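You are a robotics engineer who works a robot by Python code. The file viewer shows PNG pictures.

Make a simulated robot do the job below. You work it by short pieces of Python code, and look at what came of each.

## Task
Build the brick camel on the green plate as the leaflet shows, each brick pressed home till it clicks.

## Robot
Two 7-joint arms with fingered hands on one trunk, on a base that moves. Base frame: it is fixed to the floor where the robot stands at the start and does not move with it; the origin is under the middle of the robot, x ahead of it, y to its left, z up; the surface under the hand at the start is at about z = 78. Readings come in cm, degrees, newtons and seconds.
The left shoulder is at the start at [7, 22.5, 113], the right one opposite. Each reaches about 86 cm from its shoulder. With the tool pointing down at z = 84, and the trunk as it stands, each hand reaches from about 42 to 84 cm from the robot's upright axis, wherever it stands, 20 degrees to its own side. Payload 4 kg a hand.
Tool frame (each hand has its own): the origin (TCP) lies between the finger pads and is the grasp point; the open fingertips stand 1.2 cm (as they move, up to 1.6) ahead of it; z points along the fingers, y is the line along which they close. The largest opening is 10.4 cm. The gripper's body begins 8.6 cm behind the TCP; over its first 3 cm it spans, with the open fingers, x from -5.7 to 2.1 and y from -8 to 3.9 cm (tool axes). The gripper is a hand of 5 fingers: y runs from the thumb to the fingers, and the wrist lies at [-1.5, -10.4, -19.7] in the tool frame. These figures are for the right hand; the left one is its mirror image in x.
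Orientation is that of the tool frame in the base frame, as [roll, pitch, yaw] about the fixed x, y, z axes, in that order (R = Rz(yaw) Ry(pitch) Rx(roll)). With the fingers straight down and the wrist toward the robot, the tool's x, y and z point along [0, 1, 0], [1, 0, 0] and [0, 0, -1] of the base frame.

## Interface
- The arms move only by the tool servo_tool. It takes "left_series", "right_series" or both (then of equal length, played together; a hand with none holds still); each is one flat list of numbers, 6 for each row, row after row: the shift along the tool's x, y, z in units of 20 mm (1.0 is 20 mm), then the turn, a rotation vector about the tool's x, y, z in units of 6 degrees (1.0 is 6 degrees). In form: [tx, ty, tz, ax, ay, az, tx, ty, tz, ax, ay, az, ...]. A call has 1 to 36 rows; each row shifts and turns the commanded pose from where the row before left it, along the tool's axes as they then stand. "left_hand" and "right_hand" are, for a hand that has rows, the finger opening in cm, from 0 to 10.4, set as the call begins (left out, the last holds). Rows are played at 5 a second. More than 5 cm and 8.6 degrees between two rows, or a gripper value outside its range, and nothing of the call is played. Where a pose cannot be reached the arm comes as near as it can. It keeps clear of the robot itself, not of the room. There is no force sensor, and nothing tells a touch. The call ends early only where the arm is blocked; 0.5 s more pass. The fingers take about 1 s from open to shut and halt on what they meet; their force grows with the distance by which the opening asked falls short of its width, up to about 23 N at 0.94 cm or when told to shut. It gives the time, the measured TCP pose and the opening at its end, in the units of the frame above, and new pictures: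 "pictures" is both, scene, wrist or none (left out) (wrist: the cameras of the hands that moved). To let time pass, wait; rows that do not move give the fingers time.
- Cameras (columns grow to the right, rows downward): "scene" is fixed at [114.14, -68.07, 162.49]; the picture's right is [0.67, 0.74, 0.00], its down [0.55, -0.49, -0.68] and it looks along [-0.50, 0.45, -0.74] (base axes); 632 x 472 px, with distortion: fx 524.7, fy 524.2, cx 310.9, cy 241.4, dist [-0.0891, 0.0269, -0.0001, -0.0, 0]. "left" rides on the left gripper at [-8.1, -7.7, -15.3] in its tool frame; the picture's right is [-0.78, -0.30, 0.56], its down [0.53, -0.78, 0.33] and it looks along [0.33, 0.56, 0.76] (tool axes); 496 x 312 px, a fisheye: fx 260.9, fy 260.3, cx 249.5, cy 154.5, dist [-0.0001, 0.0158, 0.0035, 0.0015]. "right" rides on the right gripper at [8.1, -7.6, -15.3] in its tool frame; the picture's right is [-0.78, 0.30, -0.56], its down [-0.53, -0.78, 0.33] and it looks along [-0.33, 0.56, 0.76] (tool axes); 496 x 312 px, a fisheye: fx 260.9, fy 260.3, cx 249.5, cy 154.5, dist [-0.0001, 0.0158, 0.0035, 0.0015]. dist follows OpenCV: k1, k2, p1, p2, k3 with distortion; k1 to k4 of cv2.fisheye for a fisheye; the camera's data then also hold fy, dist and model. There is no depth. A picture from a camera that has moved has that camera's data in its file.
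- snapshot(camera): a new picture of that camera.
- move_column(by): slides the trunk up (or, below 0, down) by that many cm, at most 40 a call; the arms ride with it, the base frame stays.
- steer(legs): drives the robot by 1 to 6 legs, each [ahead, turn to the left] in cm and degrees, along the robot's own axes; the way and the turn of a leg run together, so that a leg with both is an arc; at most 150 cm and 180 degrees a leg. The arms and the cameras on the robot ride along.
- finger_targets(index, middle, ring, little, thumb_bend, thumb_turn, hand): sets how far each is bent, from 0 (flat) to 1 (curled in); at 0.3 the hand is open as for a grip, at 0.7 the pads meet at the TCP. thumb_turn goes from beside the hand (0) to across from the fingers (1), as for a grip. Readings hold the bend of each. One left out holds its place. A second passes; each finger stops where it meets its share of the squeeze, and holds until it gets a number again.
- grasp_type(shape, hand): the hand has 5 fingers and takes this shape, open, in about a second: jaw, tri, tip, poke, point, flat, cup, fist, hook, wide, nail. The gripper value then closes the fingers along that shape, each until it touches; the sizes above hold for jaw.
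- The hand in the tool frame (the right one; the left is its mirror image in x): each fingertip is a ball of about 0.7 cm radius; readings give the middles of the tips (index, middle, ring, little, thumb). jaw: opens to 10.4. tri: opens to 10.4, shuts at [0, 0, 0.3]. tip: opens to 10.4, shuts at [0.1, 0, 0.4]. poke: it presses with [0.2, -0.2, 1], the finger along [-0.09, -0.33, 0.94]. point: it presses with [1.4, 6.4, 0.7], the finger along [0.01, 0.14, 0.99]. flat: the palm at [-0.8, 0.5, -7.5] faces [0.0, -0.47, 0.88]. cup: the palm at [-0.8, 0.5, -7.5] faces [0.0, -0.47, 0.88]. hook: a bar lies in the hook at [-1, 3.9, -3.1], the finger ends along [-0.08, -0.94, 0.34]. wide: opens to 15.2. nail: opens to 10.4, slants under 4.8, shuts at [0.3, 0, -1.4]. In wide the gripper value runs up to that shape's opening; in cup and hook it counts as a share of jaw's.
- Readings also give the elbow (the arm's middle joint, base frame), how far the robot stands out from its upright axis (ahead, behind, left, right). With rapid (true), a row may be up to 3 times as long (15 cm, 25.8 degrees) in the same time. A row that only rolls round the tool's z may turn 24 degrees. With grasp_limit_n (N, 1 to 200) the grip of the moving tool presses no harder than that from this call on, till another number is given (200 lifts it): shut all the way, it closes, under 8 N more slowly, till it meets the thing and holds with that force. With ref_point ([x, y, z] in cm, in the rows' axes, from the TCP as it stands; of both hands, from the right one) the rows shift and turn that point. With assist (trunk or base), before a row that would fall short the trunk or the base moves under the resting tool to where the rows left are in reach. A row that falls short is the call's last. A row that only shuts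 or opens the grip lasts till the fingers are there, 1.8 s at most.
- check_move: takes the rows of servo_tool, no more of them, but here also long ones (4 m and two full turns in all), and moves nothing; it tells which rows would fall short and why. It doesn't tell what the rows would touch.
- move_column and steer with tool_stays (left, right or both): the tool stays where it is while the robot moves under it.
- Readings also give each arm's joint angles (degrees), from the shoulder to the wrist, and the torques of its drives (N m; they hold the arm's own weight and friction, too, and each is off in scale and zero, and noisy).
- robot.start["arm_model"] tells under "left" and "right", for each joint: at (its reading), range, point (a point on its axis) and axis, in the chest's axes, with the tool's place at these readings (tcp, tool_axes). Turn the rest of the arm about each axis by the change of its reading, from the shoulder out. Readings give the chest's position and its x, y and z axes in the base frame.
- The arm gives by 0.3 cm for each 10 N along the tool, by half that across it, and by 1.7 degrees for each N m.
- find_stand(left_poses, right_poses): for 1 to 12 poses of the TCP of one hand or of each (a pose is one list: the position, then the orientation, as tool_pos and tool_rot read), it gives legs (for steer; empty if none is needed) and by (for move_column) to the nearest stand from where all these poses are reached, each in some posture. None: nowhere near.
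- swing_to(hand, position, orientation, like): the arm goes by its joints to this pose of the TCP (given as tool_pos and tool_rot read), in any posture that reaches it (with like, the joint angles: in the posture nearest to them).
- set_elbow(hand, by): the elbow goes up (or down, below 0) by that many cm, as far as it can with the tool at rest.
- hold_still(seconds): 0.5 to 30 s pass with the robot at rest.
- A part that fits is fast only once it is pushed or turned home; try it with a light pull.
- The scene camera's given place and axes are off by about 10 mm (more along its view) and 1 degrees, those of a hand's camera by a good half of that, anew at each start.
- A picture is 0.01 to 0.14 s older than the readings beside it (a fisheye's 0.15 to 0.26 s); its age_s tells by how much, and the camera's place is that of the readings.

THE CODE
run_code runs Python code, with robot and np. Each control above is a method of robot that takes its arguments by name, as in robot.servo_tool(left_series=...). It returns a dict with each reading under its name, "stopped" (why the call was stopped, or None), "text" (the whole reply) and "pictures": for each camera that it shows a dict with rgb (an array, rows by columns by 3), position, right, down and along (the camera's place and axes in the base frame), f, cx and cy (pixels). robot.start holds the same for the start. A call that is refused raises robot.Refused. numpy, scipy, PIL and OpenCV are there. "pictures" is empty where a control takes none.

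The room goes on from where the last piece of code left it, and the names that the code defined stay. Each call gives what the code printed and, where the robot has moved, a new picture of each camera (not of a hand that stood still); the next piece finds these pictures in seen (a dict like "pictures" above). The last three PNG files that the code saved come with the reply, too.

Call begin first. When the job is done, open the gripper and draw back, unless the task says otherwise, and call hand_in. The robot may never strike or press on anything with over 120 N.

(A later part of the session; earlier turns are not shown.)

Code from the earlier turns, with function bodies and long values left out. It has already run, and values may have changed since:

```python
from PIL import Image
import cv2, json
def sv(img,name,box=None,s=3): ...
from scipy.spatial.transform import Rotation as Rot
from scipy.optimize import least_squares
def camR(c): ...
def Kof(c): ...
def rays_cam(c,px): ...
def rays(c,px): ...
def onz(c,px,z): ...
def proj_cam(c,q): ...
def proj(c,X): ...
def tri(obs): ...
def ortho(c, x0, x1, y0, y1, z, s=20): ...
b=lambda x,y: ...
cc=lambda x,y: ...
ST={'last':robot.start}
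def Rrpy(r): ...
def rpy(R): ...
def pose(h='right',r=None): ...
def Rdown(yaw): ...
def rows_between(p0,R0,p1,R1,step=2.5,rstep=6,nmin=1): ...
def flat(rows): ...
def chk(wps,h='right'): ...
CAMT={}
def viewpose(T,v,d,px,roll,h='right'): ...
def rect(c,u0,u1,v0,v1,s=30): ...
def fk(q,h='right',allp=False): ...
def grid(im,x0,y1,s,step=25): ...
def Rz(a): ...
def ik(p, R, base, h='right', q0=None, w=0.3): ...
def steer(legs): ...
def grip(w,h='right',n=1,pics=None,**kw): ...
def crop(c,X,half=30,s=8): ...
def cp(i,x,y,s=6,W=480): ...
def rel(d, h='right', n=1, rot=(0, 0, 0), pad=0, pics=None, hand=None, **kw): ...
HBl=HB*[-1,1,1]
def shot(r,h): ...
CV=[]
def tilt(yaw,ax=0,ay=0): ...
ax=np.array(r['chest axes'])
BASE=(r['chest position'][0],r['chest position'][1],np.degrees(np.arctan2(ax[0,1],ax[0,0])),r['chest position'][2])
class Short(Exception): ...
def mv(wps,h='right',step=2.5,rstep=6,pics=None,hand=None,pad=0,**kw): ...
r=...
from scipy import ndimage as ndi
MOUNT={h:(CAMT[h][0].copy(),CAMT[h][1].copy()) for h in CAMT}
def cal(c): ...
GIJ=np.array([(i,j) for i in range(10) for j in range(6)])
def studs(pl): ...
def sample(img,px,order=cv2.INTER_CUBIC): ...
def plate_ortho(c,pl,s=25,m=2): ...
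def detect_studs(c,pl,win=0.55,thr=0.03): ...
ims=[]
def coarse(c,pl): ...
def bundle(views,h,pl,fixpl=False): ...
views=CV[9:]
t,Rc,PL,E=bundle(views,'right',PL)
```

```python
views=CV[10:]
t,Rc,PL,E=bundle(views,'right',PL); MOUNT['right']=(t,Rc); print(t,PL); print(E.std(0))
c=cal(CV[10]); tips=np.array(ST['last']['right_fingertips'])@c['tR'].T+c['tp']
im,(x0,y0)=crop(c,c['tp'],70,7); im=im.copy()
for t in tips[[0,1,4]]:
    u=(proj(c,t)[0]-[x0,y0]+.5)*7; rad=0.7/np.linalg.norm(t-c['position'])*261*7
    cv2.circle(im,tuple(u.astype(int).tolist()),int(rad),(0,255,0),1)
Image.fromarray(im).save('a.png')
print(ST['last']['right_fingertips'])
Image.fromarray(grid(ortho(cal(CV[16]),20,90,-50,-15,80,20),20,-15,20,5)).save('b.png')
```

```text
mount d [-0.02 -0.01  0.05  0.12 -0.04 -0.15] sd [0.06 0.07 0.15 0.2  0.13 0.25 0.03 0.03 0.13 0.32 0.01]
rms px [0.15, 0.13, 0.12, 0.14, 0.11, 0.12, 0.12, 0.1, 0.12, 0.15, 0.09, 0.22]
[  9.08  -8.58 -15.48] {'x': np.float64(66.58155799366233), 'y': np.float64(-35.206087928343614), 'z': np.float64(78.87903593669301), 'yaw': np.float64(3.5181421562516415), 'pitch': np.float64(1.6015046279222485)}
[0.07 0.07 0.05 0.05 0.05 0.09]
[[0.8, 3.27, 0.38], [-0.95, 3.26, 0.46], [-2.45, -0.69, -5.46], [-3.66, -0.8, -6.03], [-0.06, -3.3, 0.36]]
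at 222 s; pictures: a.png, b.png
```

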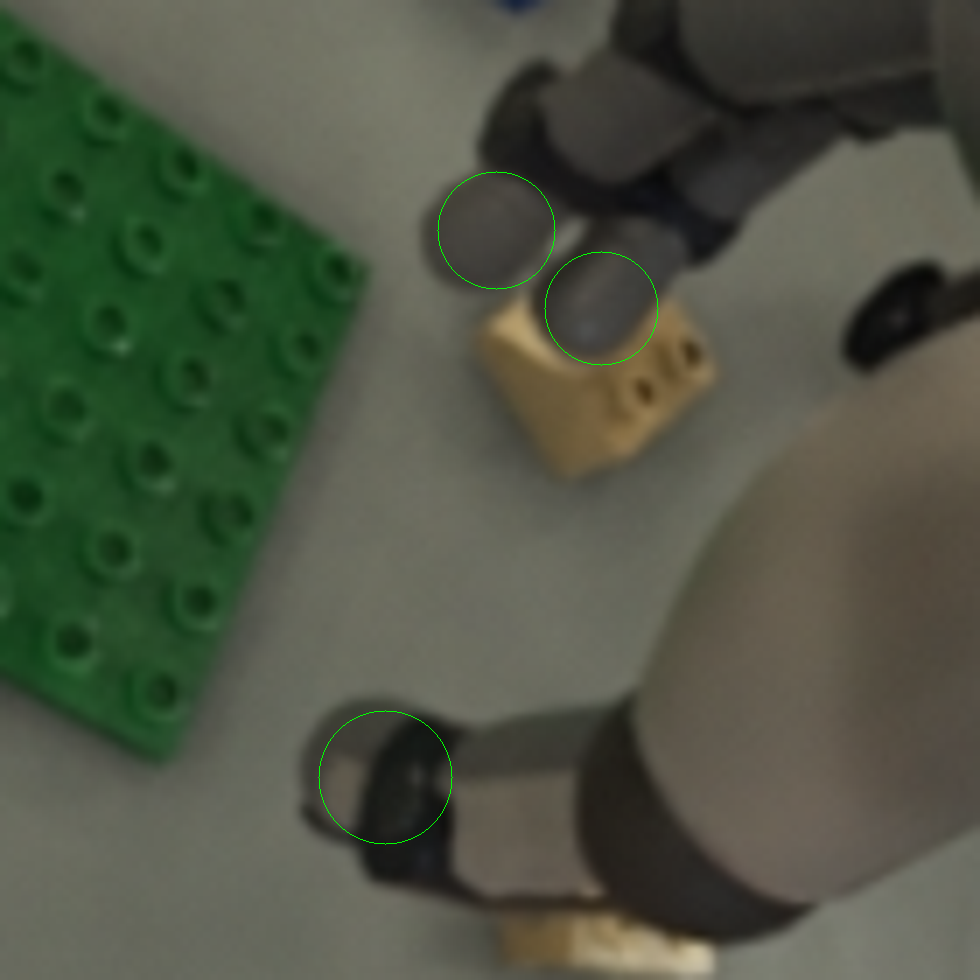

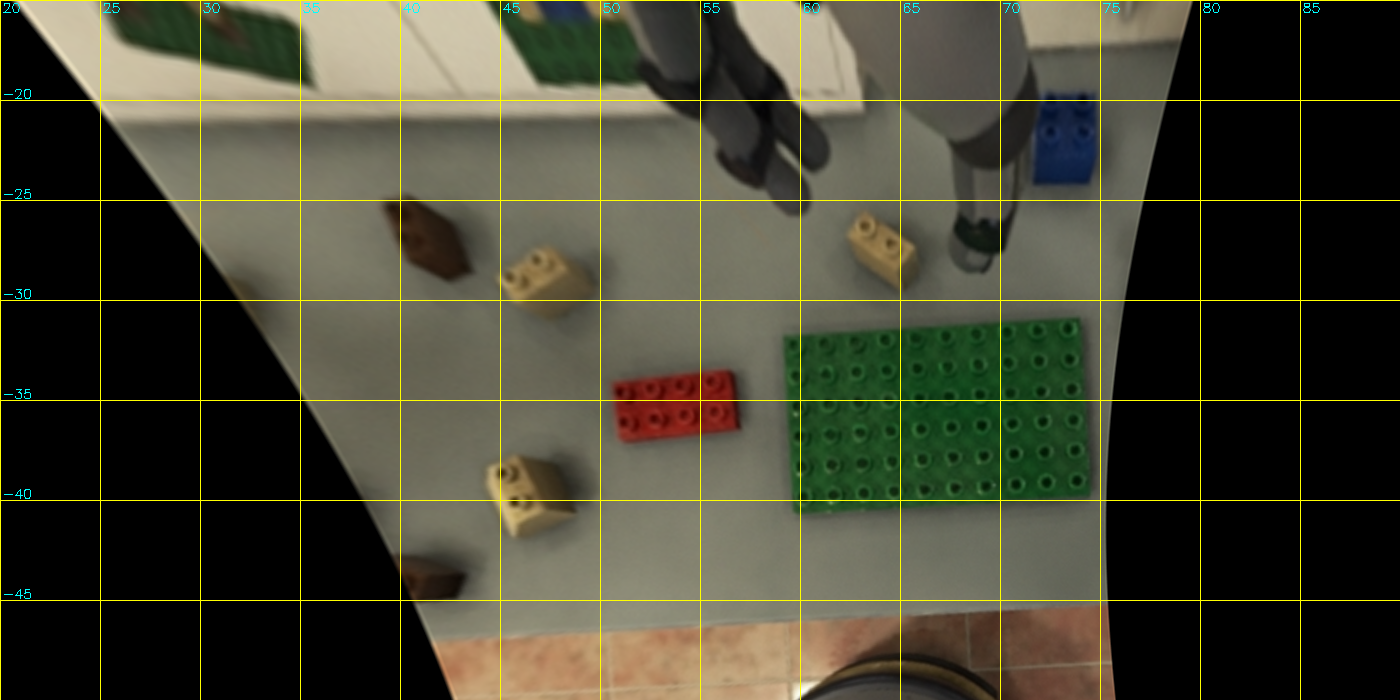

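```python
PL['pitch']=1.6
SV=[]
for p,R in [((62,-35,91),tilt(250)),((52,-30,90),tilt(215)),((42,-32,89),tilt(200)),((33,-33,88),tilt(200)),((33,-31,89),tilt(255)),((46,-33,89),tilt(260))]:
    r=mv([(p,R)],'right',pics='wrist',pad=3); SV.append(shot(r,'right')); print(r['right_joint angles'])
ims=[c['rgb'] for c in SV]
Image.fromarray(np.vstack([np.hstack(ims[i:i+3]) for i in (0,3)])).save('a.png')
Image.fromarray(grid(ortho(cal(SV[2]),18,58,-50,-18,80,30),18,-18,30,5)).save('b.png')
Image.fromarray(grid(ortho(cal(CV[14]),55,95,-46,-14,80,30),55,-14,30,5)).save('c.png')
```

```text
[39.3, 71.2, -58.1, 108.1, 85.1, -43.8, -23.9]
[42.5, 50.0, -58.2, 105.8, 39.2, -60.2, 37.3]
[43.4, 29.9, -60.0, 100.6, 21.0, -77.5, 57.3]
[46.7, 15.0, -63.5, 87.9, 15.9, -79.0, 60.1]
[56.8, 23.3, -68.0, 76.4, 65.5, -52.7, -11.0]
[49.9, 43.8, -64.1, 93.3, 74.9, -52.5, -21.9]
at 234 s; pictures: scene, right, a.png, b.png, c.png
```

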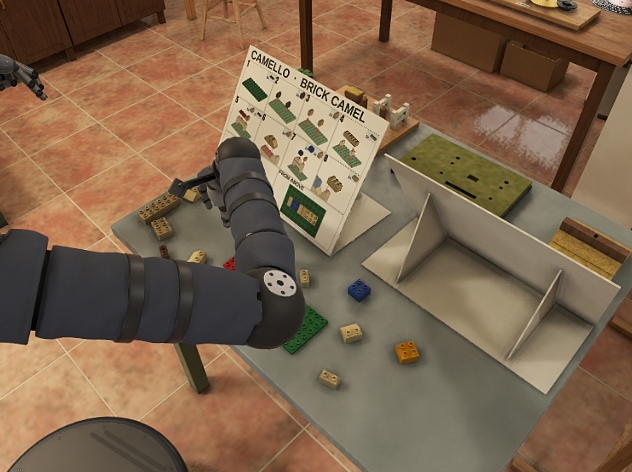

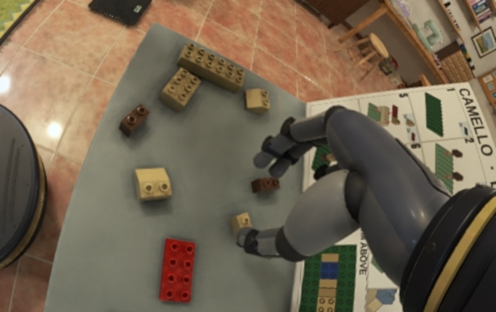

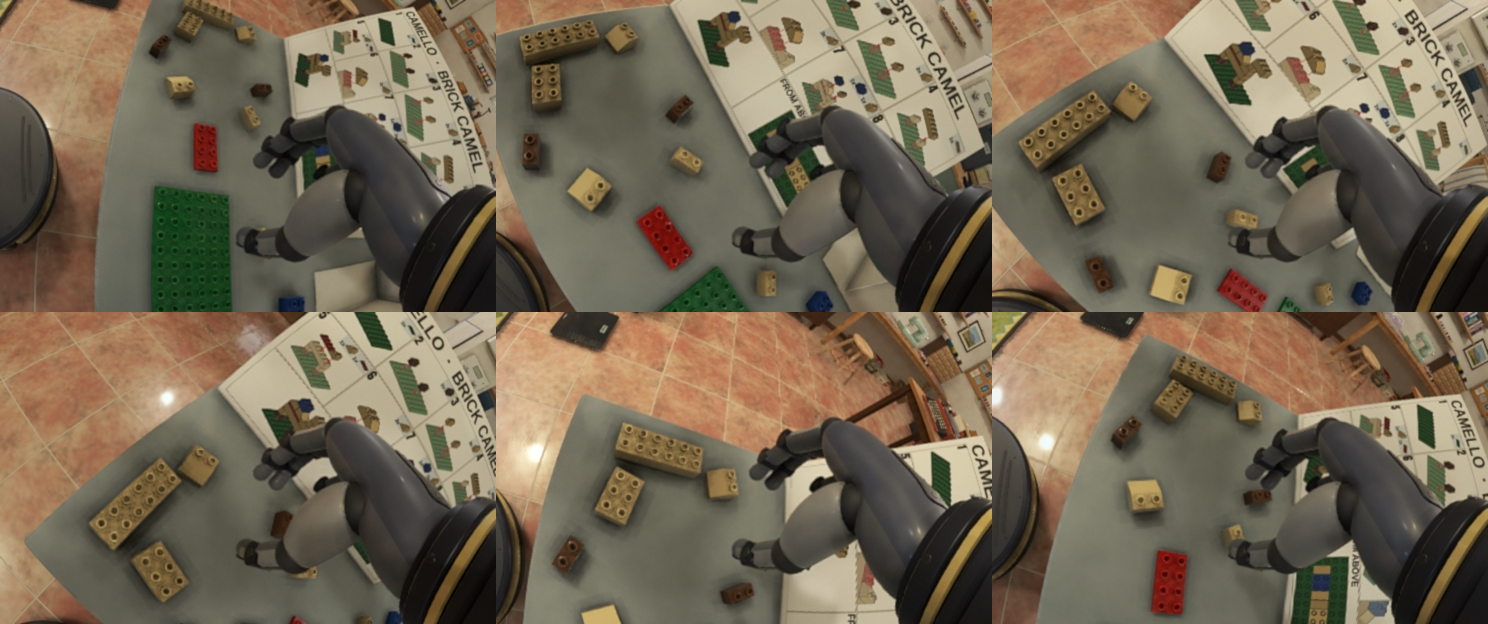

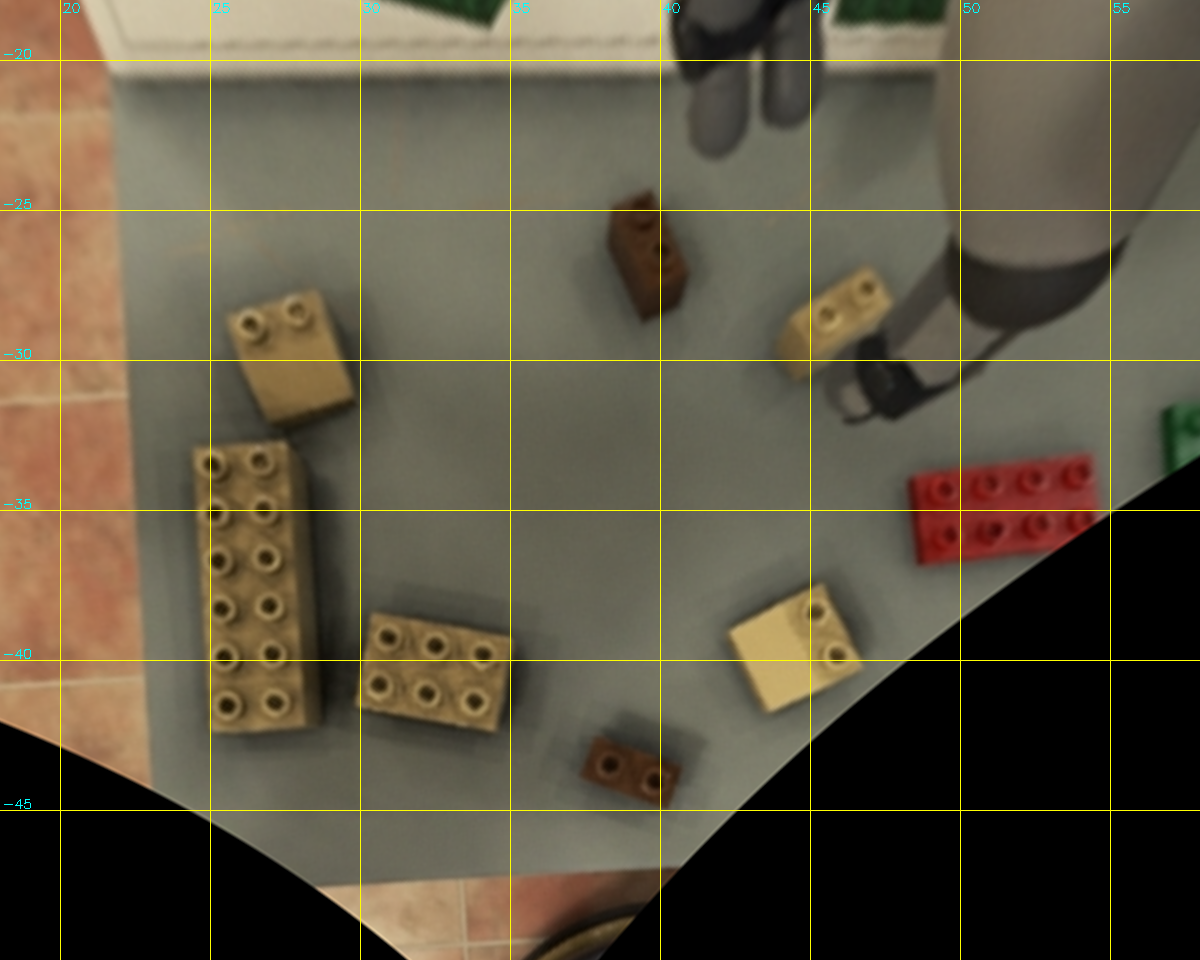

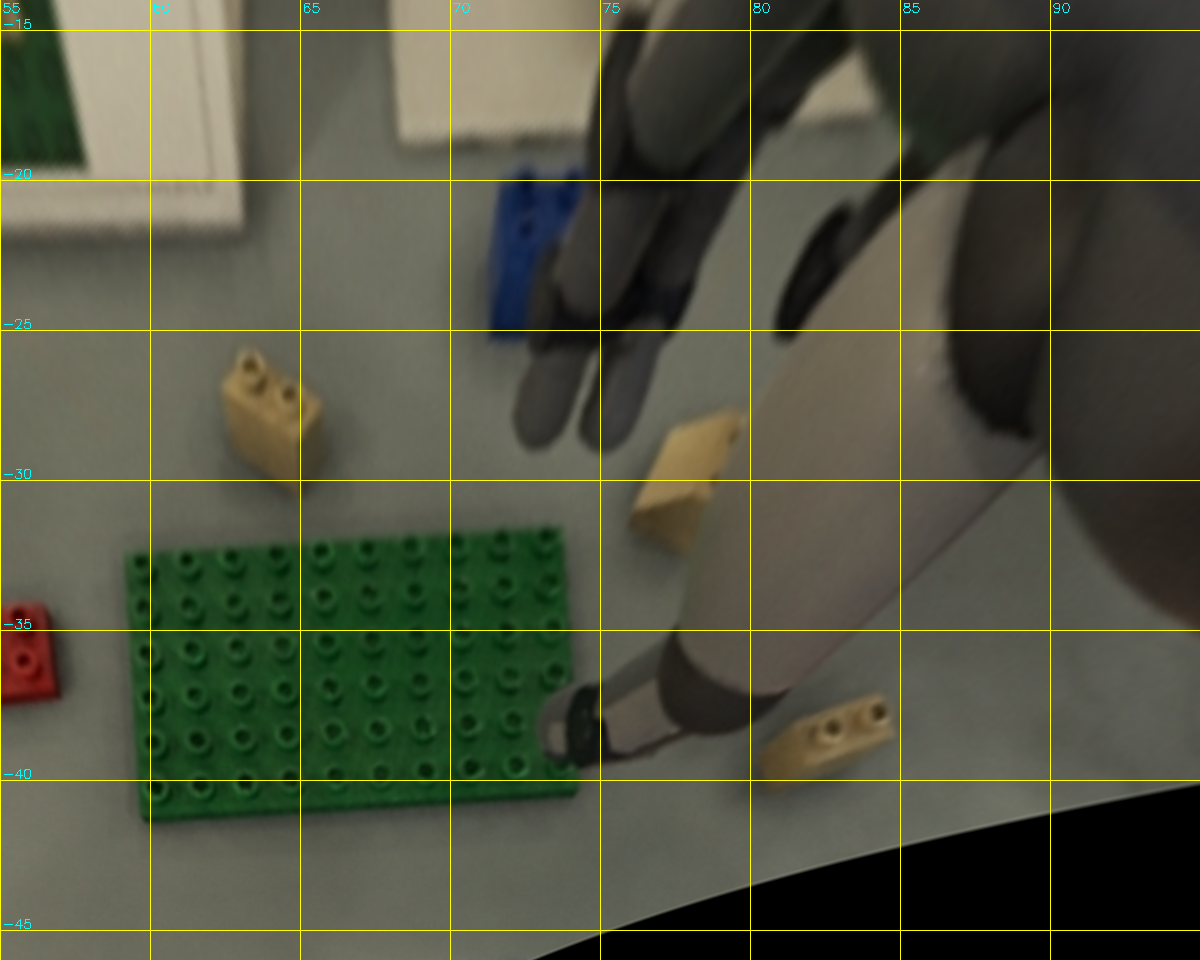

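```python
DIM=dict(H=1.92,SH=0.45,gap=0.015,lip=0.4,PH=0.64,ZT=78.0)
KIND={'1x2':(1,2),'2x6':(6,2),'2x3':(3,2),'2x2':(2,2),'slope':(2,2),'red':(4,2),'base':(10,6)}
def model(kind,D=None):
    D=D or DIM; nx,ny=KIND[kind]; a=nx*0.8-D['gap']; b=ny*0.8-D['gap']
    H={'red':D['PH'],'base':D.get('BH',0.4)}.get(kind,D['H'])
    prof=[(-a,0),(a,0),(a,H),(-a,H)] if kind!='slope' else [(-a,0),(a,0),(a,H),(D.get('sx',0),H),(-a,D['lip'])]
    n=len(prof); Vx=np.array([(x,s*b,z) for s in(-1,1) for x,z in prof]); N=[]
    for i in range(n):
        (x0,z0),(x1,z1)=prof[i],prof[(i+1)%n]; v=np.array([z1-z0,0,x0-x1]); N.append(v/np.linalg.norm(v))
    Ed=[]
    for i in range(n):
        j=(i+1)%n
        Ed+=[(i,j,N[i],np.array([0,-1.,0])),(n+i,n+j,N[i],np.array([0,1.,0])),(i,n+i,N[i],N[i-1])]
    St=np.array([((i-(nx-1)/2)*1.6,(j-(ny-1)/2)*1.6,H+D['SH']) for i in range(nx) for j in range(ny) if kind!='slope' or i==1])
    return Vx,Ed,St,H
def hit_stud(Pl,cl,St,H,SH,rad=0.55):
    # does the line of sight through local points pass a stud (in front of or right behind it)
    d=Pl-cl; hit=np.zeros(len(Pl),bool)
    for z in (H+0.02,H+SH/2,H+SH):
        Q=cl+d*((z-cl[2])/d[:,2])[:,None]
        hit|=(np.linalg.norm(Q[:,None,:2]-St[None,:,:2],axis=2)<rad).any(1)
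    return hit
def bil(img,px):
    return np.stack([ndi.map_coordinates(img[...,k],[px[...,1],px[...,0]],order=3,prefilter=False,mode='nearest') for k in range(3)],-1)
def prep(c):
    if 'F' not in c: c['F']=np.stack([ndi.spline_filter(c['rgb'][...,k].astype(float)) for k in range(3)],-1)
    return c
def occl(c,W):
    # spheres (centre, radius) that hide things
    o=np.zeros(len(W),bool); cp_=np.array(c['position']); d=W-cp_; L=np.linalg.norm(d,axis=1); d=d/L[:,None]
    for q,rad in c.get('occ',[]):
        t=d@(q-cp_); dist=np.linalg.norm((q-cp_)-d*t[:,None],axis=1); o|=(dist<rad)&(t<L+c.get('occ_behind',0))
    return o
def measure(c,kind,p,R,w,D=None,use_studs=True,skip=None,gmin=2.5):
    D=D or DIM; Vx,Ed,St,H=model(kind,D); prep(c); cl=R.T@(np.array(c['position'])-p); Eo=[]
    for k,(i,j,n1,n2) in enumerate(Ed):
        m=(Vx[i]+Vx[j])/2; v=(cl-m)/np.linalg.norm(cl-m); f1,f2=n1@v,n2@v
        if max(f1,f2)<0.05: continue
        if skip and skip(Vx[i],Vx[j]): continue
        if min(f1,f2)>0 and min(f1,f2)<0.12: continue
        uv=proj(c,np.array([Vx[i],Vx[j]])@R.T+p); L=np.linalg.norm(uv[1]-uv[0])
        if L<7: continue
        ts=np.linspace(3/L,1-3/L,max(1,int((L-6)/2)+1)); Pl=Vx[i]+ts[:,None]*(Vx[j]-Vx[i]); W=Pl@R.T+p
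        ok=~hit_stud(Pl,cl,St,H,D['SH'])&~occl(c,W)
        u=proj(c,W); tg=proj(c,W+0.01*R@(Vx[j]-Vx[i]))-u; tg/=np.linalg.norm(tg,axis=1,keepdims=True); nr=np.stack([-tg[:,1],tg[:,0]],1)
        ok&=(u[:,0]>5)&(u[:,0]<c['rgb'].shape[1]-6)&(u[:,1]>5)&(u[:,1]<c['rgb'].shape[0]-6)
        if not ok.any(): continue
        ss=np.arange(-w-1,w+1.01,0.25)
        G=u[:,None,None,:]+nr[:,None,None,:]*ss[None,:,None,None]+tg[:,None,None,:]*np.array([-1.2,0,1.2])[None,None,:,None]
        I=bil(c['F'],G).mean(2); g=(I[:,6:]-I[:,:-6])/1.5; s2=ss[3:-3]
        lum=g.mean(-1,keepdims=True); g=np.sqrt(((g-lum)**2).sum(-1)*(4 if min(f1,f2)<=0 else 1)+lum[...,0]**2*(0.7 if min(f1,f2)<=0 else 3))
        for a in np.where(ok)[0]:
            b_=(g[a]*np.exp(-(s2/(1.5*w))**2)).argmax()
            while 0<b_<len(s2)-1 and max(g[a,b_-1],g[a,b_+1])>g[a,b_]: b_+=1 if g[a,b_+1]>g[a,b_-1] else -1
            if b_ in(0,len(s2)-1) or g[a,b_]<gmin: continue
            o=s2[b_]+0.25*0.5*(g[a,b_-1]-g[a,b_+1])/(g[a,b_-1]-2*g[a,b_]+g[a,b_+1]-1e-9)
            Eo.append((i,j,ts[a],*(u[a]+nr[a]*o),*nr[a],min(1,g[a,b_]/12)))
    So=[]
    if use_studs and (cl[2]-H)/np.linalg.norm(cl)>0.45:
        s=25; yy,xx=np.mgrid[-15:16,-15:16]/s; rr=np.hypot(xx,yy)
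        ring=np.exp(-((rr-0.39)/0.07)**2); cen=1/(1+np.exp((rr-0.22)/0.03)); kk=ring/ring.sum()-cen/cen.sum()
        ww=int(min(0.5,w*np.linalg.norm(cl)/c['f'])*s)+1; g1=np.arange(-15-ww,16+ww)/s; U,Vv=np.meshgrid(g1,g1)
        for k,q in enumerate(St):
            if occl(c,(R@q+p)[None])[0]: continue
            u=proj(c,R@q+p)[0]
            if not(8<u[0]<c['rgb'].shape[1]-9 and 8<u[1]<c['rgb'].shape[0]-9): continue
            px=proj(c,(np.stack([U,Vv,0*U],-1)+q)@R.T+p).reshape(*U.shape,2)
            g=np.log(sample(c['rgb'].astype(np.float32),px).max(-1).clip(0)+8)
            rs=cv2.filter2D(g,-1,kk.astype(np.float32))[15:-15,15:-15]; a,b_=np.unravel_index(rs.argmax(),rs.shape)
            if rs[a,b_]<0.05 or a in(0,2*ww) or b_ in(0,2*ww): continue
            du=0.5*(rs[a,b_-1]-rs[a,b_+1])/(rs[a,b_-1]-2*rs[a,b_]+rs[a,b_+1]); dv=0.5*(rs[a-1,b_]-rs[a+1,b_])/(rs[a-1,b_]-2*rs[a,b_]+rs[a+1,b_])
            So.append((k,*proj(c,R@(q+[(b_+du-ww)/s,(a+dv-ww)/s,0])+p)[0]))
    return np.array(Eo).reshape(-1,8),np.array(So).reshape(-1,3)
def resid(c,kind,p,R,ob,D=None,mdl=None):
    Vx,Ed,St,H=mdl or model(kind,D); Eo,So=ob; out=[]
    if len(Eo):
        i,j=Eo[:,0].astype(int),Eo[:,1].astype(int); Pl=Vx[i]+Eo[:,2:3]*(Vx[j]-Vx[i])
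        out.append(((proj(c,Pl@R.T+p)-Eo[:,3:5])*Eo[:,5:7]).sum(1)*Eo[:,7])
    if len(So): out.append(2*(proj(c,St[So[:,0].astype(int)]@R.T+p)-So[:,1:]).ravel())
    return np.concatenate(out) if out else np.zeros(0)
def rob(r_,s=0.5): return np.sign(r_)*np.sqrt(np.log1p((r_/s)**2))*s
def fit(cams,kind,p,R,sig=(9,9,0.001,.01,.01,99),ws=(5,3,2,1.5),D=None,**kw):
    p0=np.array(p,float); R0=R.copy(); x=np.zeros(6); mdl=model(kind,D)
    un=lambda x:(p0+x[:3],Rot.from_rotvec(np.radians(x[3:])).as_matrix()@R0)
    for w in ws:
        p,R=un(x); obs=[measure(c,kind,p,R,w,D,**kw) for c in cams]
        f=lambda x:np.concatenate([rob(resid(c,kind,*un(x),o,mdl=mdl),w/3)/0.5 for c,o in zip(cams,obs)]+[x/np.array(sig)])
        s=least_squares(f,x,x_scale=[.1,.1,.1,1,1,1]); x=s.x
    p,R=un(x); rs=[resid(c,kind,p,R,o,mdl=mdl) for c,o in zip(cams,obs)]
    return dict(kind=kind,p=p,R=R,obs=obs,sd=np.sqrt(np.diag(np.linalg.inv(s.jac.T@s.jac))),q=[(len(o[0]),len(o[1]),round(float(np.median(np.abs(r_))),2) if len(r_) else None) for o,r_ in zip(obs,rs)])
def draw(c,bricks,X=None,half=40,s=8,gain=1.3,obs=None):
    X=bricks[0]['p']+[0,0,1] if X is None else X
    im,(x0,y0)=crop(c,X,half,s); im=np.clip(im*float(gain),0,255).astype(np.uint8).copy()
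    T=lambda u:np.round(((u-[x0,y0]+.5)*s-.5)*16).astype(np.int32)
    for B in bricks:
        Vx,Ed,St,H=model(B['kind']); p,R=B['p'],B['R']; cl=R.T@(np.array(c['position'])-p); col=B.get('col',(0,255,255))
        for i,j,n1,n2 in Ed:
            v=cl-(Vx[i]+Vx[j])/2
            if max(n1@v,n2@v)>0: cv2.polylines(im,[T(proj(c,np.linspace(Vx[i],Vx[j],6)@R.T+p))],False,col,1,cv2.LINE_AA,4)
        th=np.linspace(0,6.284,24)
        for q in St: cv2.polylines(im,[T(proj(c,(q+0.3*np.c_[np.cos(th),np.sin(th),0*th])@R.T+p))],True,col,1,cv2.LINE_AA,4)
    if obs is not None:
        for u in list(obs[0][:,3:5])+list(obs[1][:,1:]): cv2.circle(im,tuple(T(u).tolist()),24,(255,0,0),-1,cv2.LINE_AA,4)
    return im
def tile(ims,n,name):
    ims=list(ims)+[np.zeros_like(ims[0])]*(-len(ims)%n)
    Image.fromarray(np.vstack([np.hstack(ims[i:i+n]) for i in range(0,len(ims),n)])).save(name)
SC=[cal(c) for c in SV]
F=fit(SC[1:6],'2x6',[26.2,-37.6,78],Rz(93),sig=(9,9,9,.01,.01,99)); print(F['p'],rpy(F['R']),F['q'],F['sd'])
G=fit(SC[1:6],'2x3',[32.4,-40.3,78],Rz(-10),sig=(9,9,9,.01,.01,99)); print(G['p'],rpy(G['R']),G['q'],G['sd'])
tile([draw(c,[F,G],X=[28,-38,79],half=65,s=5,obs=o) for c,o in zip(SC[1:5],F['obs'])],2,'a.png')
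```

```text
[ 25.93 -37.35  77.28] [ 0.   -0.   93.67] [(89, 12, 0.18), (151, 12, 0.39), (106, 6, 0.89), (124, 12, 0.24), (85, 0, 0.87)] [0.01 0.01 0.01 0.01 0.01 0.07]
[ 32.38 -40.32  77.78] [  0.     0.   -10.25] [(64, 6, 0.19), (49, 6, 0.12), (79, 2, 0.33), (80, 6, 0.12), (52, 0, 0.3)] [0.01 0.   0.03 0.01 0.01 0.15]
at 234 s; pictures: a.png
```

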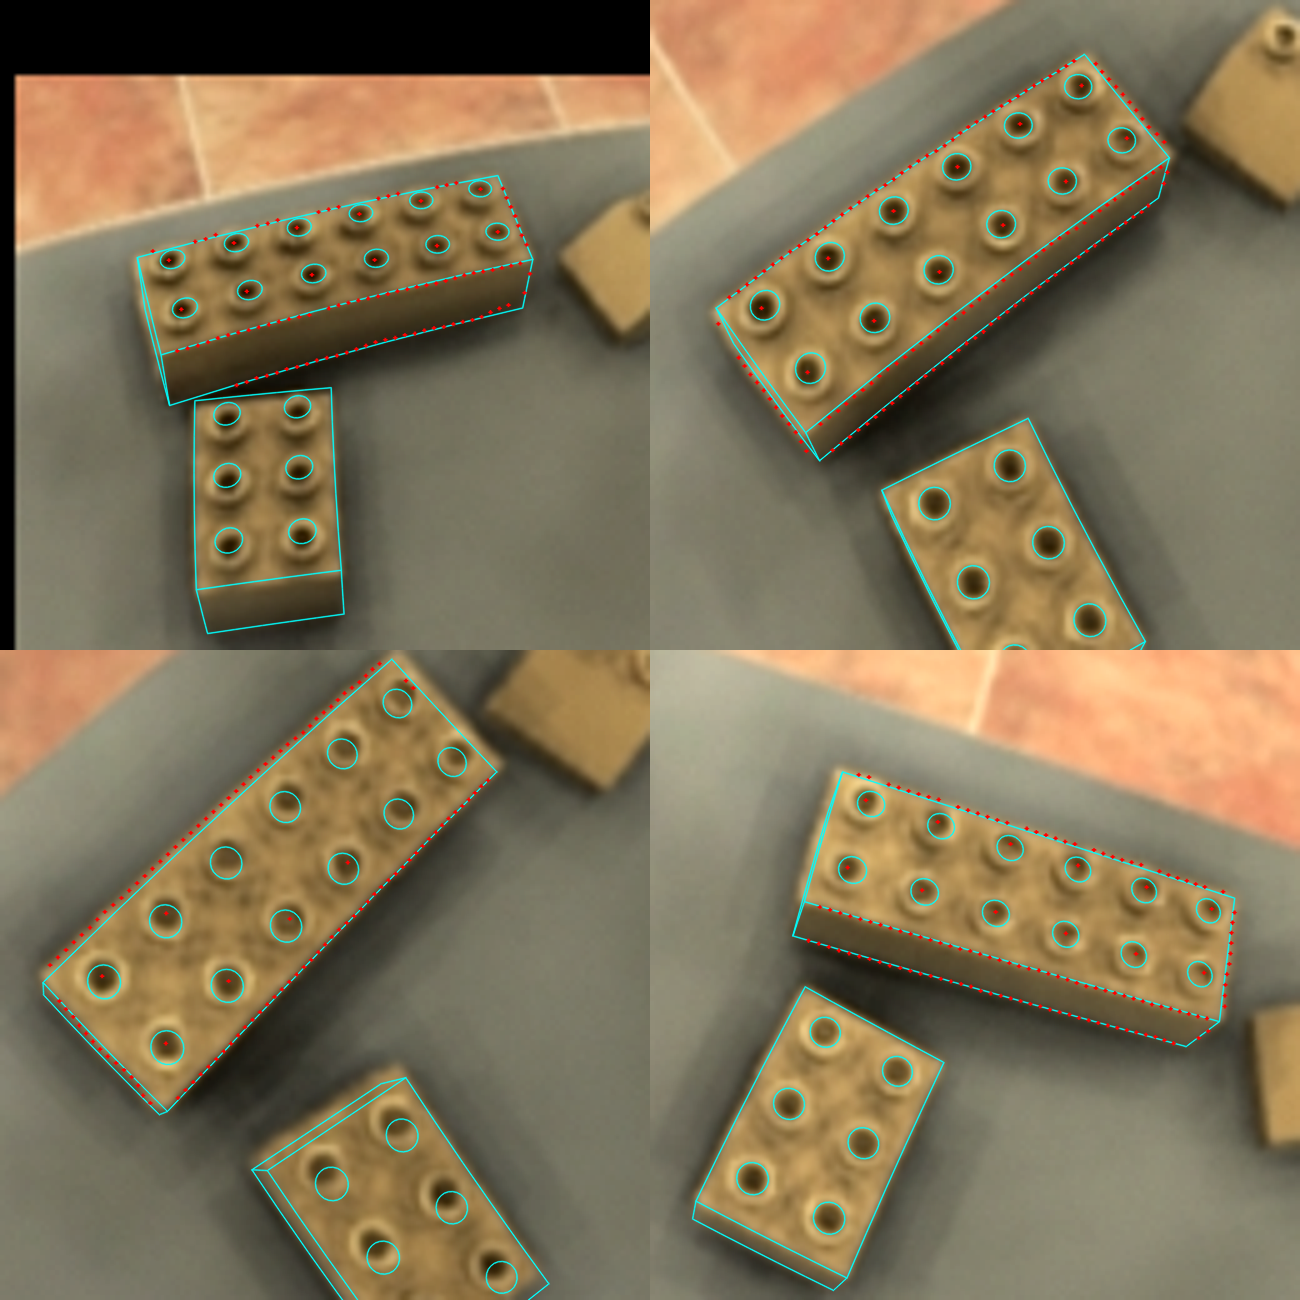

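```python
def fitdims(items,keys):
    # items: list of (cam,kind,p,R); each gets own 6-dof pose
    D=dict(DIM); Fs=[fit([c],k,p,R,sig=(9,9,9,.3,.3,99),D=D) for c,k,p,R in items]
    for it in range(3):
        def f(x):
            d=dict(D); d.update(zip(keys,x[:len(keys)])); out=[]
            for n,(F,(c,k,_,_)) in enumerate(zip(Fs,items)):
                e=x[len(keys)+6*n:][:6]; R=Rot.from_rotvec(np.radians(e[3:])).as_matrix()@F['R']
                out+=[rob(resid(c,k,F['p']+e[:3],R,F['obs'][0],d))/0.5,R[:2,2]/np.radians(0.3)]
            return np.concatenate(out)
        s=least_squares(f,np.r_[[D[k] for k in keys],np.zeros(6*len(items))],x_scale='jac'); D.update(zip(keys,s.x[:len(keys)]))
        Fs=[fit([c],k,F['p'],Rz(rpy(F['R'])[2]),sig=(9,9,9,.3,.3,99),D=D,ws=(2,1.5)) for F,(c,k,_,_) in zip(Fs,items)]
    print({k:round(D[k],3) for k in keys},np.sqrt(np.diag(np.linalg.inv(s.jac.T@s.jac)))[:len(keys)].round(3))
    for F in Fs: print(F['kind'],F['p'],rpy(F['R']),F['q'])
    return Fs,D
it=[(c,'2x6',[26.1,-37.4,77.9],Rz(93.6)) for c in SC[1:5]]+[(c,'2x3',[32.4,-40.3,77.9],Rz(-10.2)) for c in SC[1:5]]
Fs,D=fitdims(it,['H','SH','gap'])
DIM['BH']=0.4
it=[(cal(c),'base',[PL['x'],PL['y'],78.03],Rz(PL['yaw'])) for c in (CV[10],CV[13],CV[14],CV[16],CV[18],CV[20])]
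Fs,D=fitdims(it,['SH','BH','gap'])
```

```text
{'H': np.float64(1.798), 'SH': np.float64(0.457), 'gap': np.float64(0.005)} [0.02 0.01 0.  ]
2x6 [ 26.19 -37.45  77.67] [-0.01  0.03 93.6 ] [(92, 12, 0.09)]
2x6 [ 26.14 -37.45  77.84] [ 0.06 -0.16 93.62] [(153, 12, 0.08)]
2x6 [ 25.88 -37.34  77.88] [ 0.04 -0.11 93.49] [(120, 12, 0.11)]
2x6 [ 26.21 -37.49  77.96] [-0.29  0.22 93.86] [(124, 12, 0.08)]
2x3 [ 32.42 -40.33  77.75] [ -0.02   0.02 -10.34] [(65, 6, 0.12)]
2x3 [ 32.29 -40.27  77.56] [  0.01   0.29 -10.13] [(50, 6, 0.13)]
2x3 [ 32.16 -40.24  77.79] [  0.07  -0.31 -10.5 ] [(82, 6, 0.14)]
2x3 [ 32.41 -40.34  77.98] [ -0.09   0.04 -10.05] [(82, 6, 0.07)]
{'SH': np.float64(0.529), 'BH': np.float64(0.463), 'gap': np.float64(0.034)} [0.01 0.02 0.  ]
base [ 66.45 -35.05  77.87] [ 0.2  -0.2   3.61] [(228, 60, 0.15)]
base [ 66.53 -35.27  77.93] [ 0.09 -0.1   3.3 ] [(123, 60, 0.17)]
base [ 66.69 -35.15  77.81] [ 0.   -0.12  3.54] [(228, 59, 0.13)]
base [ 66.6  -35.26  77.88] [-0.01 -0.11  3.43] [(206, 60, 0.15)]
base [ 66.62 -35.15  78.  ] [ 0.16 -0.32  3.44] [(267, 60, 0.17)]
base [ 66.52 -35.2   77.93] [-0.01 -0.03  3.41] [(169, 60, 0.12)]
at 234 s; pictures: none, as the robot has not moved
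```

```python
DIM.update(ZT=77.8,BH=0.64,gap=0.01)
CC=[cal(c) for c in CV]
BR={}
for n,k,p,yw,cams in [('brA','1x2',(39.2,-43.7),70,SC[1:3]+SC[4:6]),('brB','1x2',(39.7,-25.8),25,SC[1:3]+SC[4:6]),('tA','1x2',(46.2,-28.1),125,SC[0:3]),('tB','1x2',(64,-26.9),52,[CC[10],CC[12],CC[13],CC[16]]),('tC','1x2',(83.3,-38),110,[CC[11],CC[14],CC[18]]),
   ('body','2x6',(26.15,-37.45),93.6,SC[1:3]),('head','2x3',(32.4,-40.3),-10.2,SC[1:3]),('red','red',(52.4,-34.7),6,SC[0:2]+SC[5:6]),
   ('s1','slope',(44.5,-39.5),27,SC[0:3]+SC[5:6]),('s2','slope',(27.6,-29.6),110,SC[2:5]),('s3','slope',(78,-29.5),-20,[CC[9],CC[15],CC[18],CC[12]]),('blue','2x2',(73.3,-21),3,[CC[10],CC[12],CC[13],CC[16]])]:
    F=fit(cams,k,[*p,77.8],Rz(yw),ws=(7,5,3,2)); BR[n]=F; F['cams']=cams; print(n,F['p'],rpy(F['R'])[2].round(1),F['q'])
tile([draw(F['cams'][1],[F],half=35,s=5) for F in BR.values()],4,'a.png')
for n,yaw in [('brA',160),('brB',295),('tA',215),('tB',142),('tB',322),('tC',200),('body',273.6),('head',170),('red',186),('s1',207),('s2',290),('s3',340),('s3',160),('blue',183)]:
    q,e,m=ik(BR[n]['p']+[0,0,1.7],Rdown(yaw),BASE,q0=[40,45,-55,90,60,-55,0]); print(n,yaw,q.round(0),round(e,2),round(m))
for roll in (0,30,60,-30):
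    p,R=viewpose([65,-35,83],[0.45,0.85,-0.3],23,(410,130),roll,'left'); W=HBl@R.T+p
    q,e,m=ik(p,R,BASE,'left'); print(roll,p,rpy(R),W.min(0),W.max(0),'wrist',W[-1],q.round(0),round(e,2),round(m))
```

```text
brA [ 39.09 -43.73  77.8 ] 70.3 [(50, 2, 0.57), (37, 2, 0.32), (28, 2, 0.25), (42, 2, 0.59)]
brB [ 39.71 -25.75  77.8 ] 23.8 [(20, 2, 0.73), (43, 2, 0.26), (45, 2, 0.35), (32, 2, 0.31)]
tA [ 46.21 -28.23  77.8 ] 122.6 [(25, 0, 0.63), (43, 2, 0.22), (36, 2, 0.73)]
tB [ 63.88 -26.76  77.8 ] 54.6 [(38, 2, 0.4), (54, 2, 0.44), (38, 2, 0.22), (46, 2, 0.37)]
tC [ 83.4  -38.07  77.8 ] 110.3 [(20, 2, 0.87), (46, 2, 0.32), (28, 1, 0.36)]
body [ 26.17 -37.47  77.8 ] 93.7 [(95, 9, 0.87), (155, 12, 0.12)]
head [ 32.39 -40.32  77.8 ] -10.2 [(65, 6, 0.14), (50, 6, 0.13)]
red [ 52.51 -34.51  77.8 ] 6.9 [(54, 6, 1.08), (95, 8, 0.53), (109, 8, 0.53)]
s1 [ 44.74 -39.49  77.8 ] 26.4 [(31, 1, 0.89), (63, 2, 0.52), (77, 2, 0.41), (76, 2, 0.95)]
s2 [ 27.2  -29.14  77.8 ] 106.5 [(52, 0, 0.51), (67, 2, 0.9), (61, 1, 0.71)]
s3 [ 78.91 -28.69  77.8 ] -26.3 [(20, 0, 0.63), (56, 2, 0.34), (32, 0, 0.68), (58, 2, 0.47)]
blue [ 73.2  -20.87  77.8 ] 1.0 [(42, 4, 0.83), (56, 4, 0.39), (42, 4, 0.47), (41, 4, 0.52)]
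brA 160 [ 12.  -1. -44.  93. -29. -96.  78.] 0.0 19
brB 295 [  63.    2.  -57.    9.   94.  -72. -104.] 0.36 7
tA 215 [ 36.  33. -57.  85.  29. -51.  33.] 0.0 56
tB 142 [ 18.  26. -26.  88.  -5. -87.  79.] 0.0 28
tB 322 [  58.   28.  -66.   25.   99.  -93. -133.] 0.02 22
tC 200 [  3.  88. -56. 103.  -1. -14.  89.] 0.0 41
body 273.6 [ 51.   8. -70.  57.  73. -48. -39.] 0.0 31
head 170 [ 38.   4. -70.  79.  -0. -93.  94.] 0.0 22
red 186 [ 24.  38. -54. 103.   7. -72.  69.] 0.0 41
s1 207 [ 25.  33. -59. 104.   9. -66.  55.] 0.0 40
s2 290 [ 64.  -9. -83.   8. 116. -58. -92.] 1.46 6
s3 340 [  58.   37.  -74.   20.   97. -100. -162.] 0.04 10
s3 160 [  9.  62. -36.  97.  19. -58.  80.] 0.0 47
blue 183 [ 24.  53. -39.  80.  33. -46.  43.] 0.0 64
0 [ 50.89 -38.19  81.16] [136.61  23.48 174.95] [ 39.55 -58.83  73.83] [ 57.48 -31.46  95.38] wrist [ 44.82 -58.83  87.14] [  1.  -7. -45.  75.  87.  18. -65.] 0.0 16
30 [ 51.03 -36.21  86.98] [127.95  -3.86 164.31] [ 41.74 -57.8   80.8 ] [ 57.2  -29.52 101.11] wrist [ 43.91 -56.98  90.99] [  4.  -5. -46.  81.  86.  12. -89.] 0.01 18
60 [ 53.89 -35.81  92.41] [123.63 -32.18 156.56] [ 44.34 -57.64  85.83] [ 60.46 -30.43 106.76] wrist [ 45.01 -56.11  95.12] [ 10.  -3. -54.  87. -71. -10.  44.] 0.0 20
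-30 [ 53.53 -41.23  76.5 ] [ 155.73   47.7  -164.47] [ 38.83 -61.14  69.66] [ 59.33 -34.26  93.04] wrist [ 47.51 -61.14  84.6 ] [  2.  -6. -53.  70. -77. -27. 135.] 0.02 17
at 234 s; pictures: a.png
```

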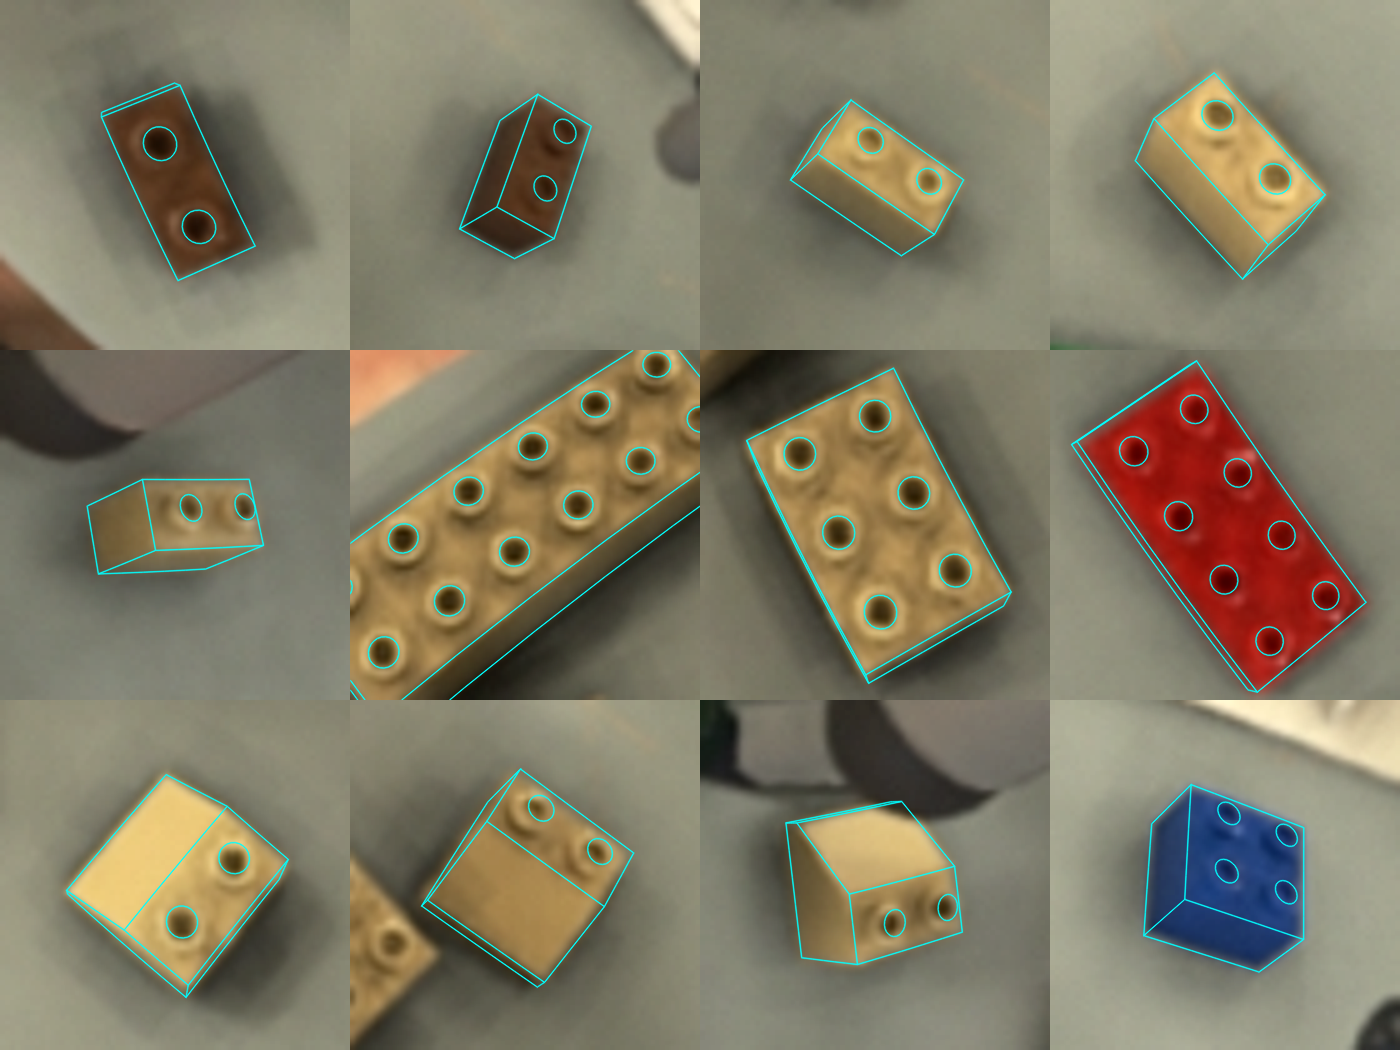

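```python
r=mv([((62,-33,93),Rdown(250)),((84,-34,93),Rdown(240))])
LVs=[]
r=mv([((35,-42,100),Rdown(165))],'left'); print(r['left_joint angles'])
r=robot.grasp_type(shape='fist',hand='left'); ST['last']=r
OBS=viewpose([65,-35,83],[0.5,0.82,-0.3],25,(400,130),30,'left')
for p,R in [((52,-35,90),Rdown(150)),((58,-35,88),Rdown(130)),((58,-33,89),Rdown(175)),((54,-34,90),tilt(160,-20,-10)),viewpose([65,-35,80],[0.4,0.7,-0.6],25,(380,130),20,'left'),OBS]:
    r=mv([(p,R)],'left',pics='wrist',pad=3); LVs.append(shot(r,'left')); print(r['left_joint angles'])
tile([c['rgb'] for c in LVs],3,'a.png')
```

```text
[55.0, 23.7, -62.2, 113.1, 39.5, -83.1, 38.9]
[54.8, -3.0, -75.5, 77.4, 35.7, -62.5, 27.4]
[62.4, -10.7, -87.1, 61.4, 59.7, -47.0, 4.7]
[61.7, -18.3, -88.2, 60.8, 28.9, -66.5, 63.0]
[56.4, 3.7, -89.7, 84.7, 10.2, -44.0, 70.6]
[51.1, 5.5, -95.2, 86.5, -14.9, -44.4, 70.6]
[35.2, 11.6, -87.0, 86.3, -64.7, -38.0, 97.5]
at 254 s; pictures: scene, right, left, a.png
```

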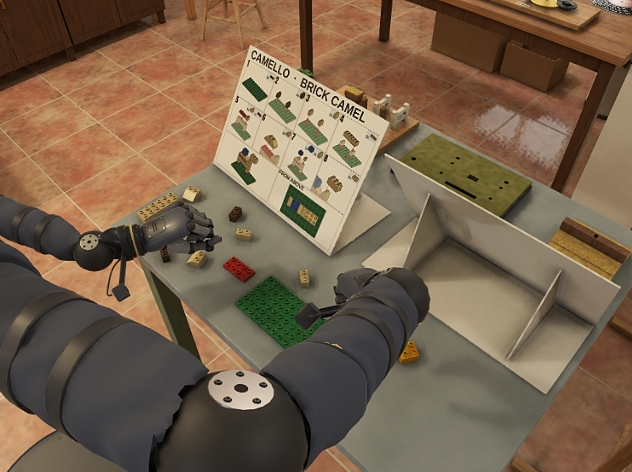

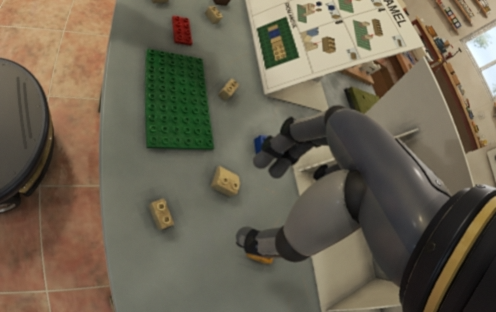

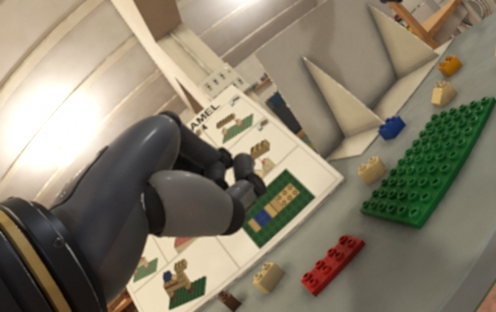

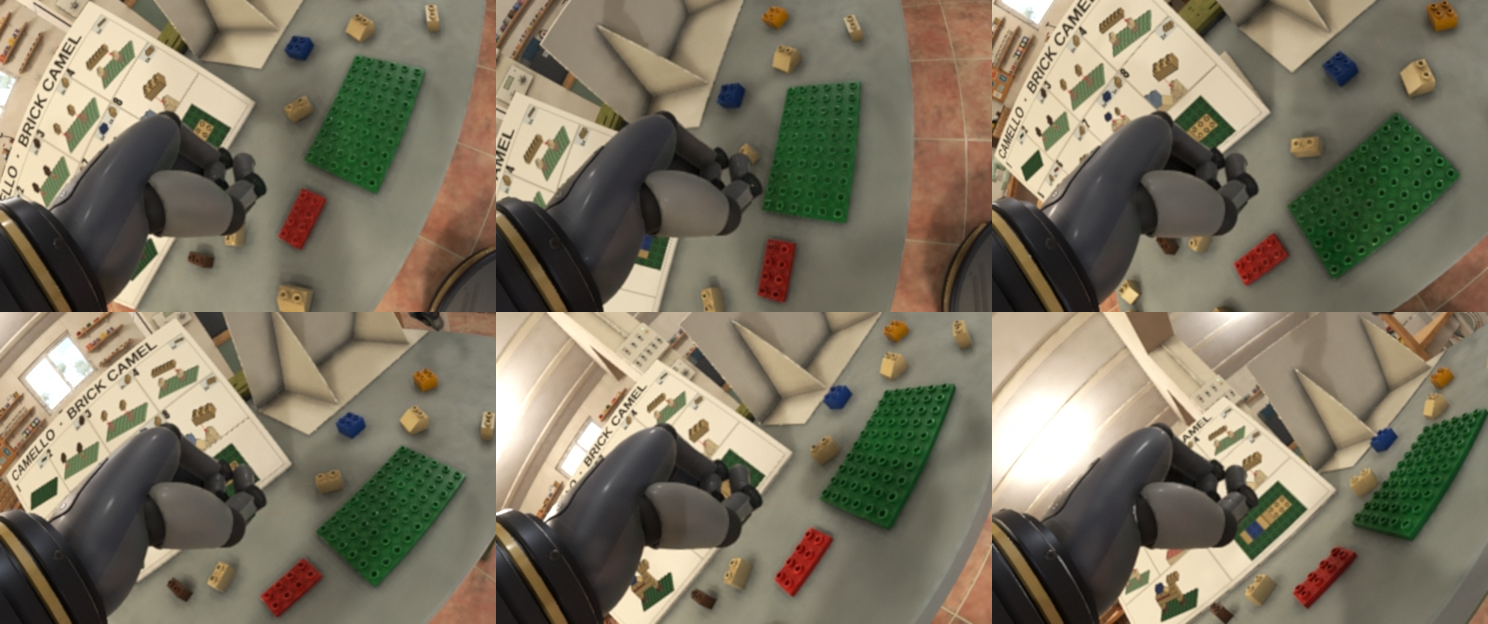

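```python
lv=LVs[:4]
for c in lv:
    d=cal(c); c['det']=detect_studs(d,coarse(d,PL))
print([len(c['det']) for c in lv])
t,Rc,_,E=bundle(lv,'left',PL,fixpl=True); MOUNT['left']=(t,Rc); print(t); print(E)
PARK=(np.array([8,-55,100.]),Rdown(185))
def park():
    p,R=pose('left')
    return mv([(p+[-6,-6,6],R),PARK],'left',step=3.5,rstep=8)
r=park(); print(r['left_joint angles'])
def yawof(R): return np.degrees(np.arctan2(R[1,0],R[0,0]))
B=BR['brA']
r=mv([((62,-35,92),Rdown(210)),((42,-41,88),Rdown(165)),(B['p']+[0,0,6],Rdown(160.3))],hand=4.0,pics='wrist',pad=3); print(r['right_joint angles'])
c=cal(shot(r,'right')); F=fit([c],'1x2',B['p'],B['R']); print(F['p'],yawof(F['R']),F['q'])
tile([draw(c,[F],obs=F['obs'][0],gain=2)],1,'a.png')
```

```text
[54, 54, 60, 47]
mount d [-0.24 -0.32 -0.28  0.28  0.31 -0.13] sd [0.08 0.08 0.06 0.15 0.16 0.11 0.02 0.02 0.02 0.05 0.  ]
rms px [0.18, 0.16, 0.17, 0.13]
[ -8.51  -7.78 -15.42]
[[ 0.02  0.01 -0.09 -0.07  0.   -0.02]
 [-0.01 -0.06  0.07 -0.04 -0.06 -0.13]
 [-0.09  0.05  0.01  0.05  0.1   0.08]
 [ 0.04 -0.02  0.01 -0.02 -0.02  0.07]]
[69.2, 80.2, -82.0, 128.1, 54.7, -52.7, 44.2]
[31.9, 10.8, -65.5, 98.9, -3.6, -109.6, 96.7]
[ 38.79 -43.83  77.8 ] 71.5314003418676 [(59, 2, 0.3)]
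at 262 s; pictures: scene, right, left, a.png
```

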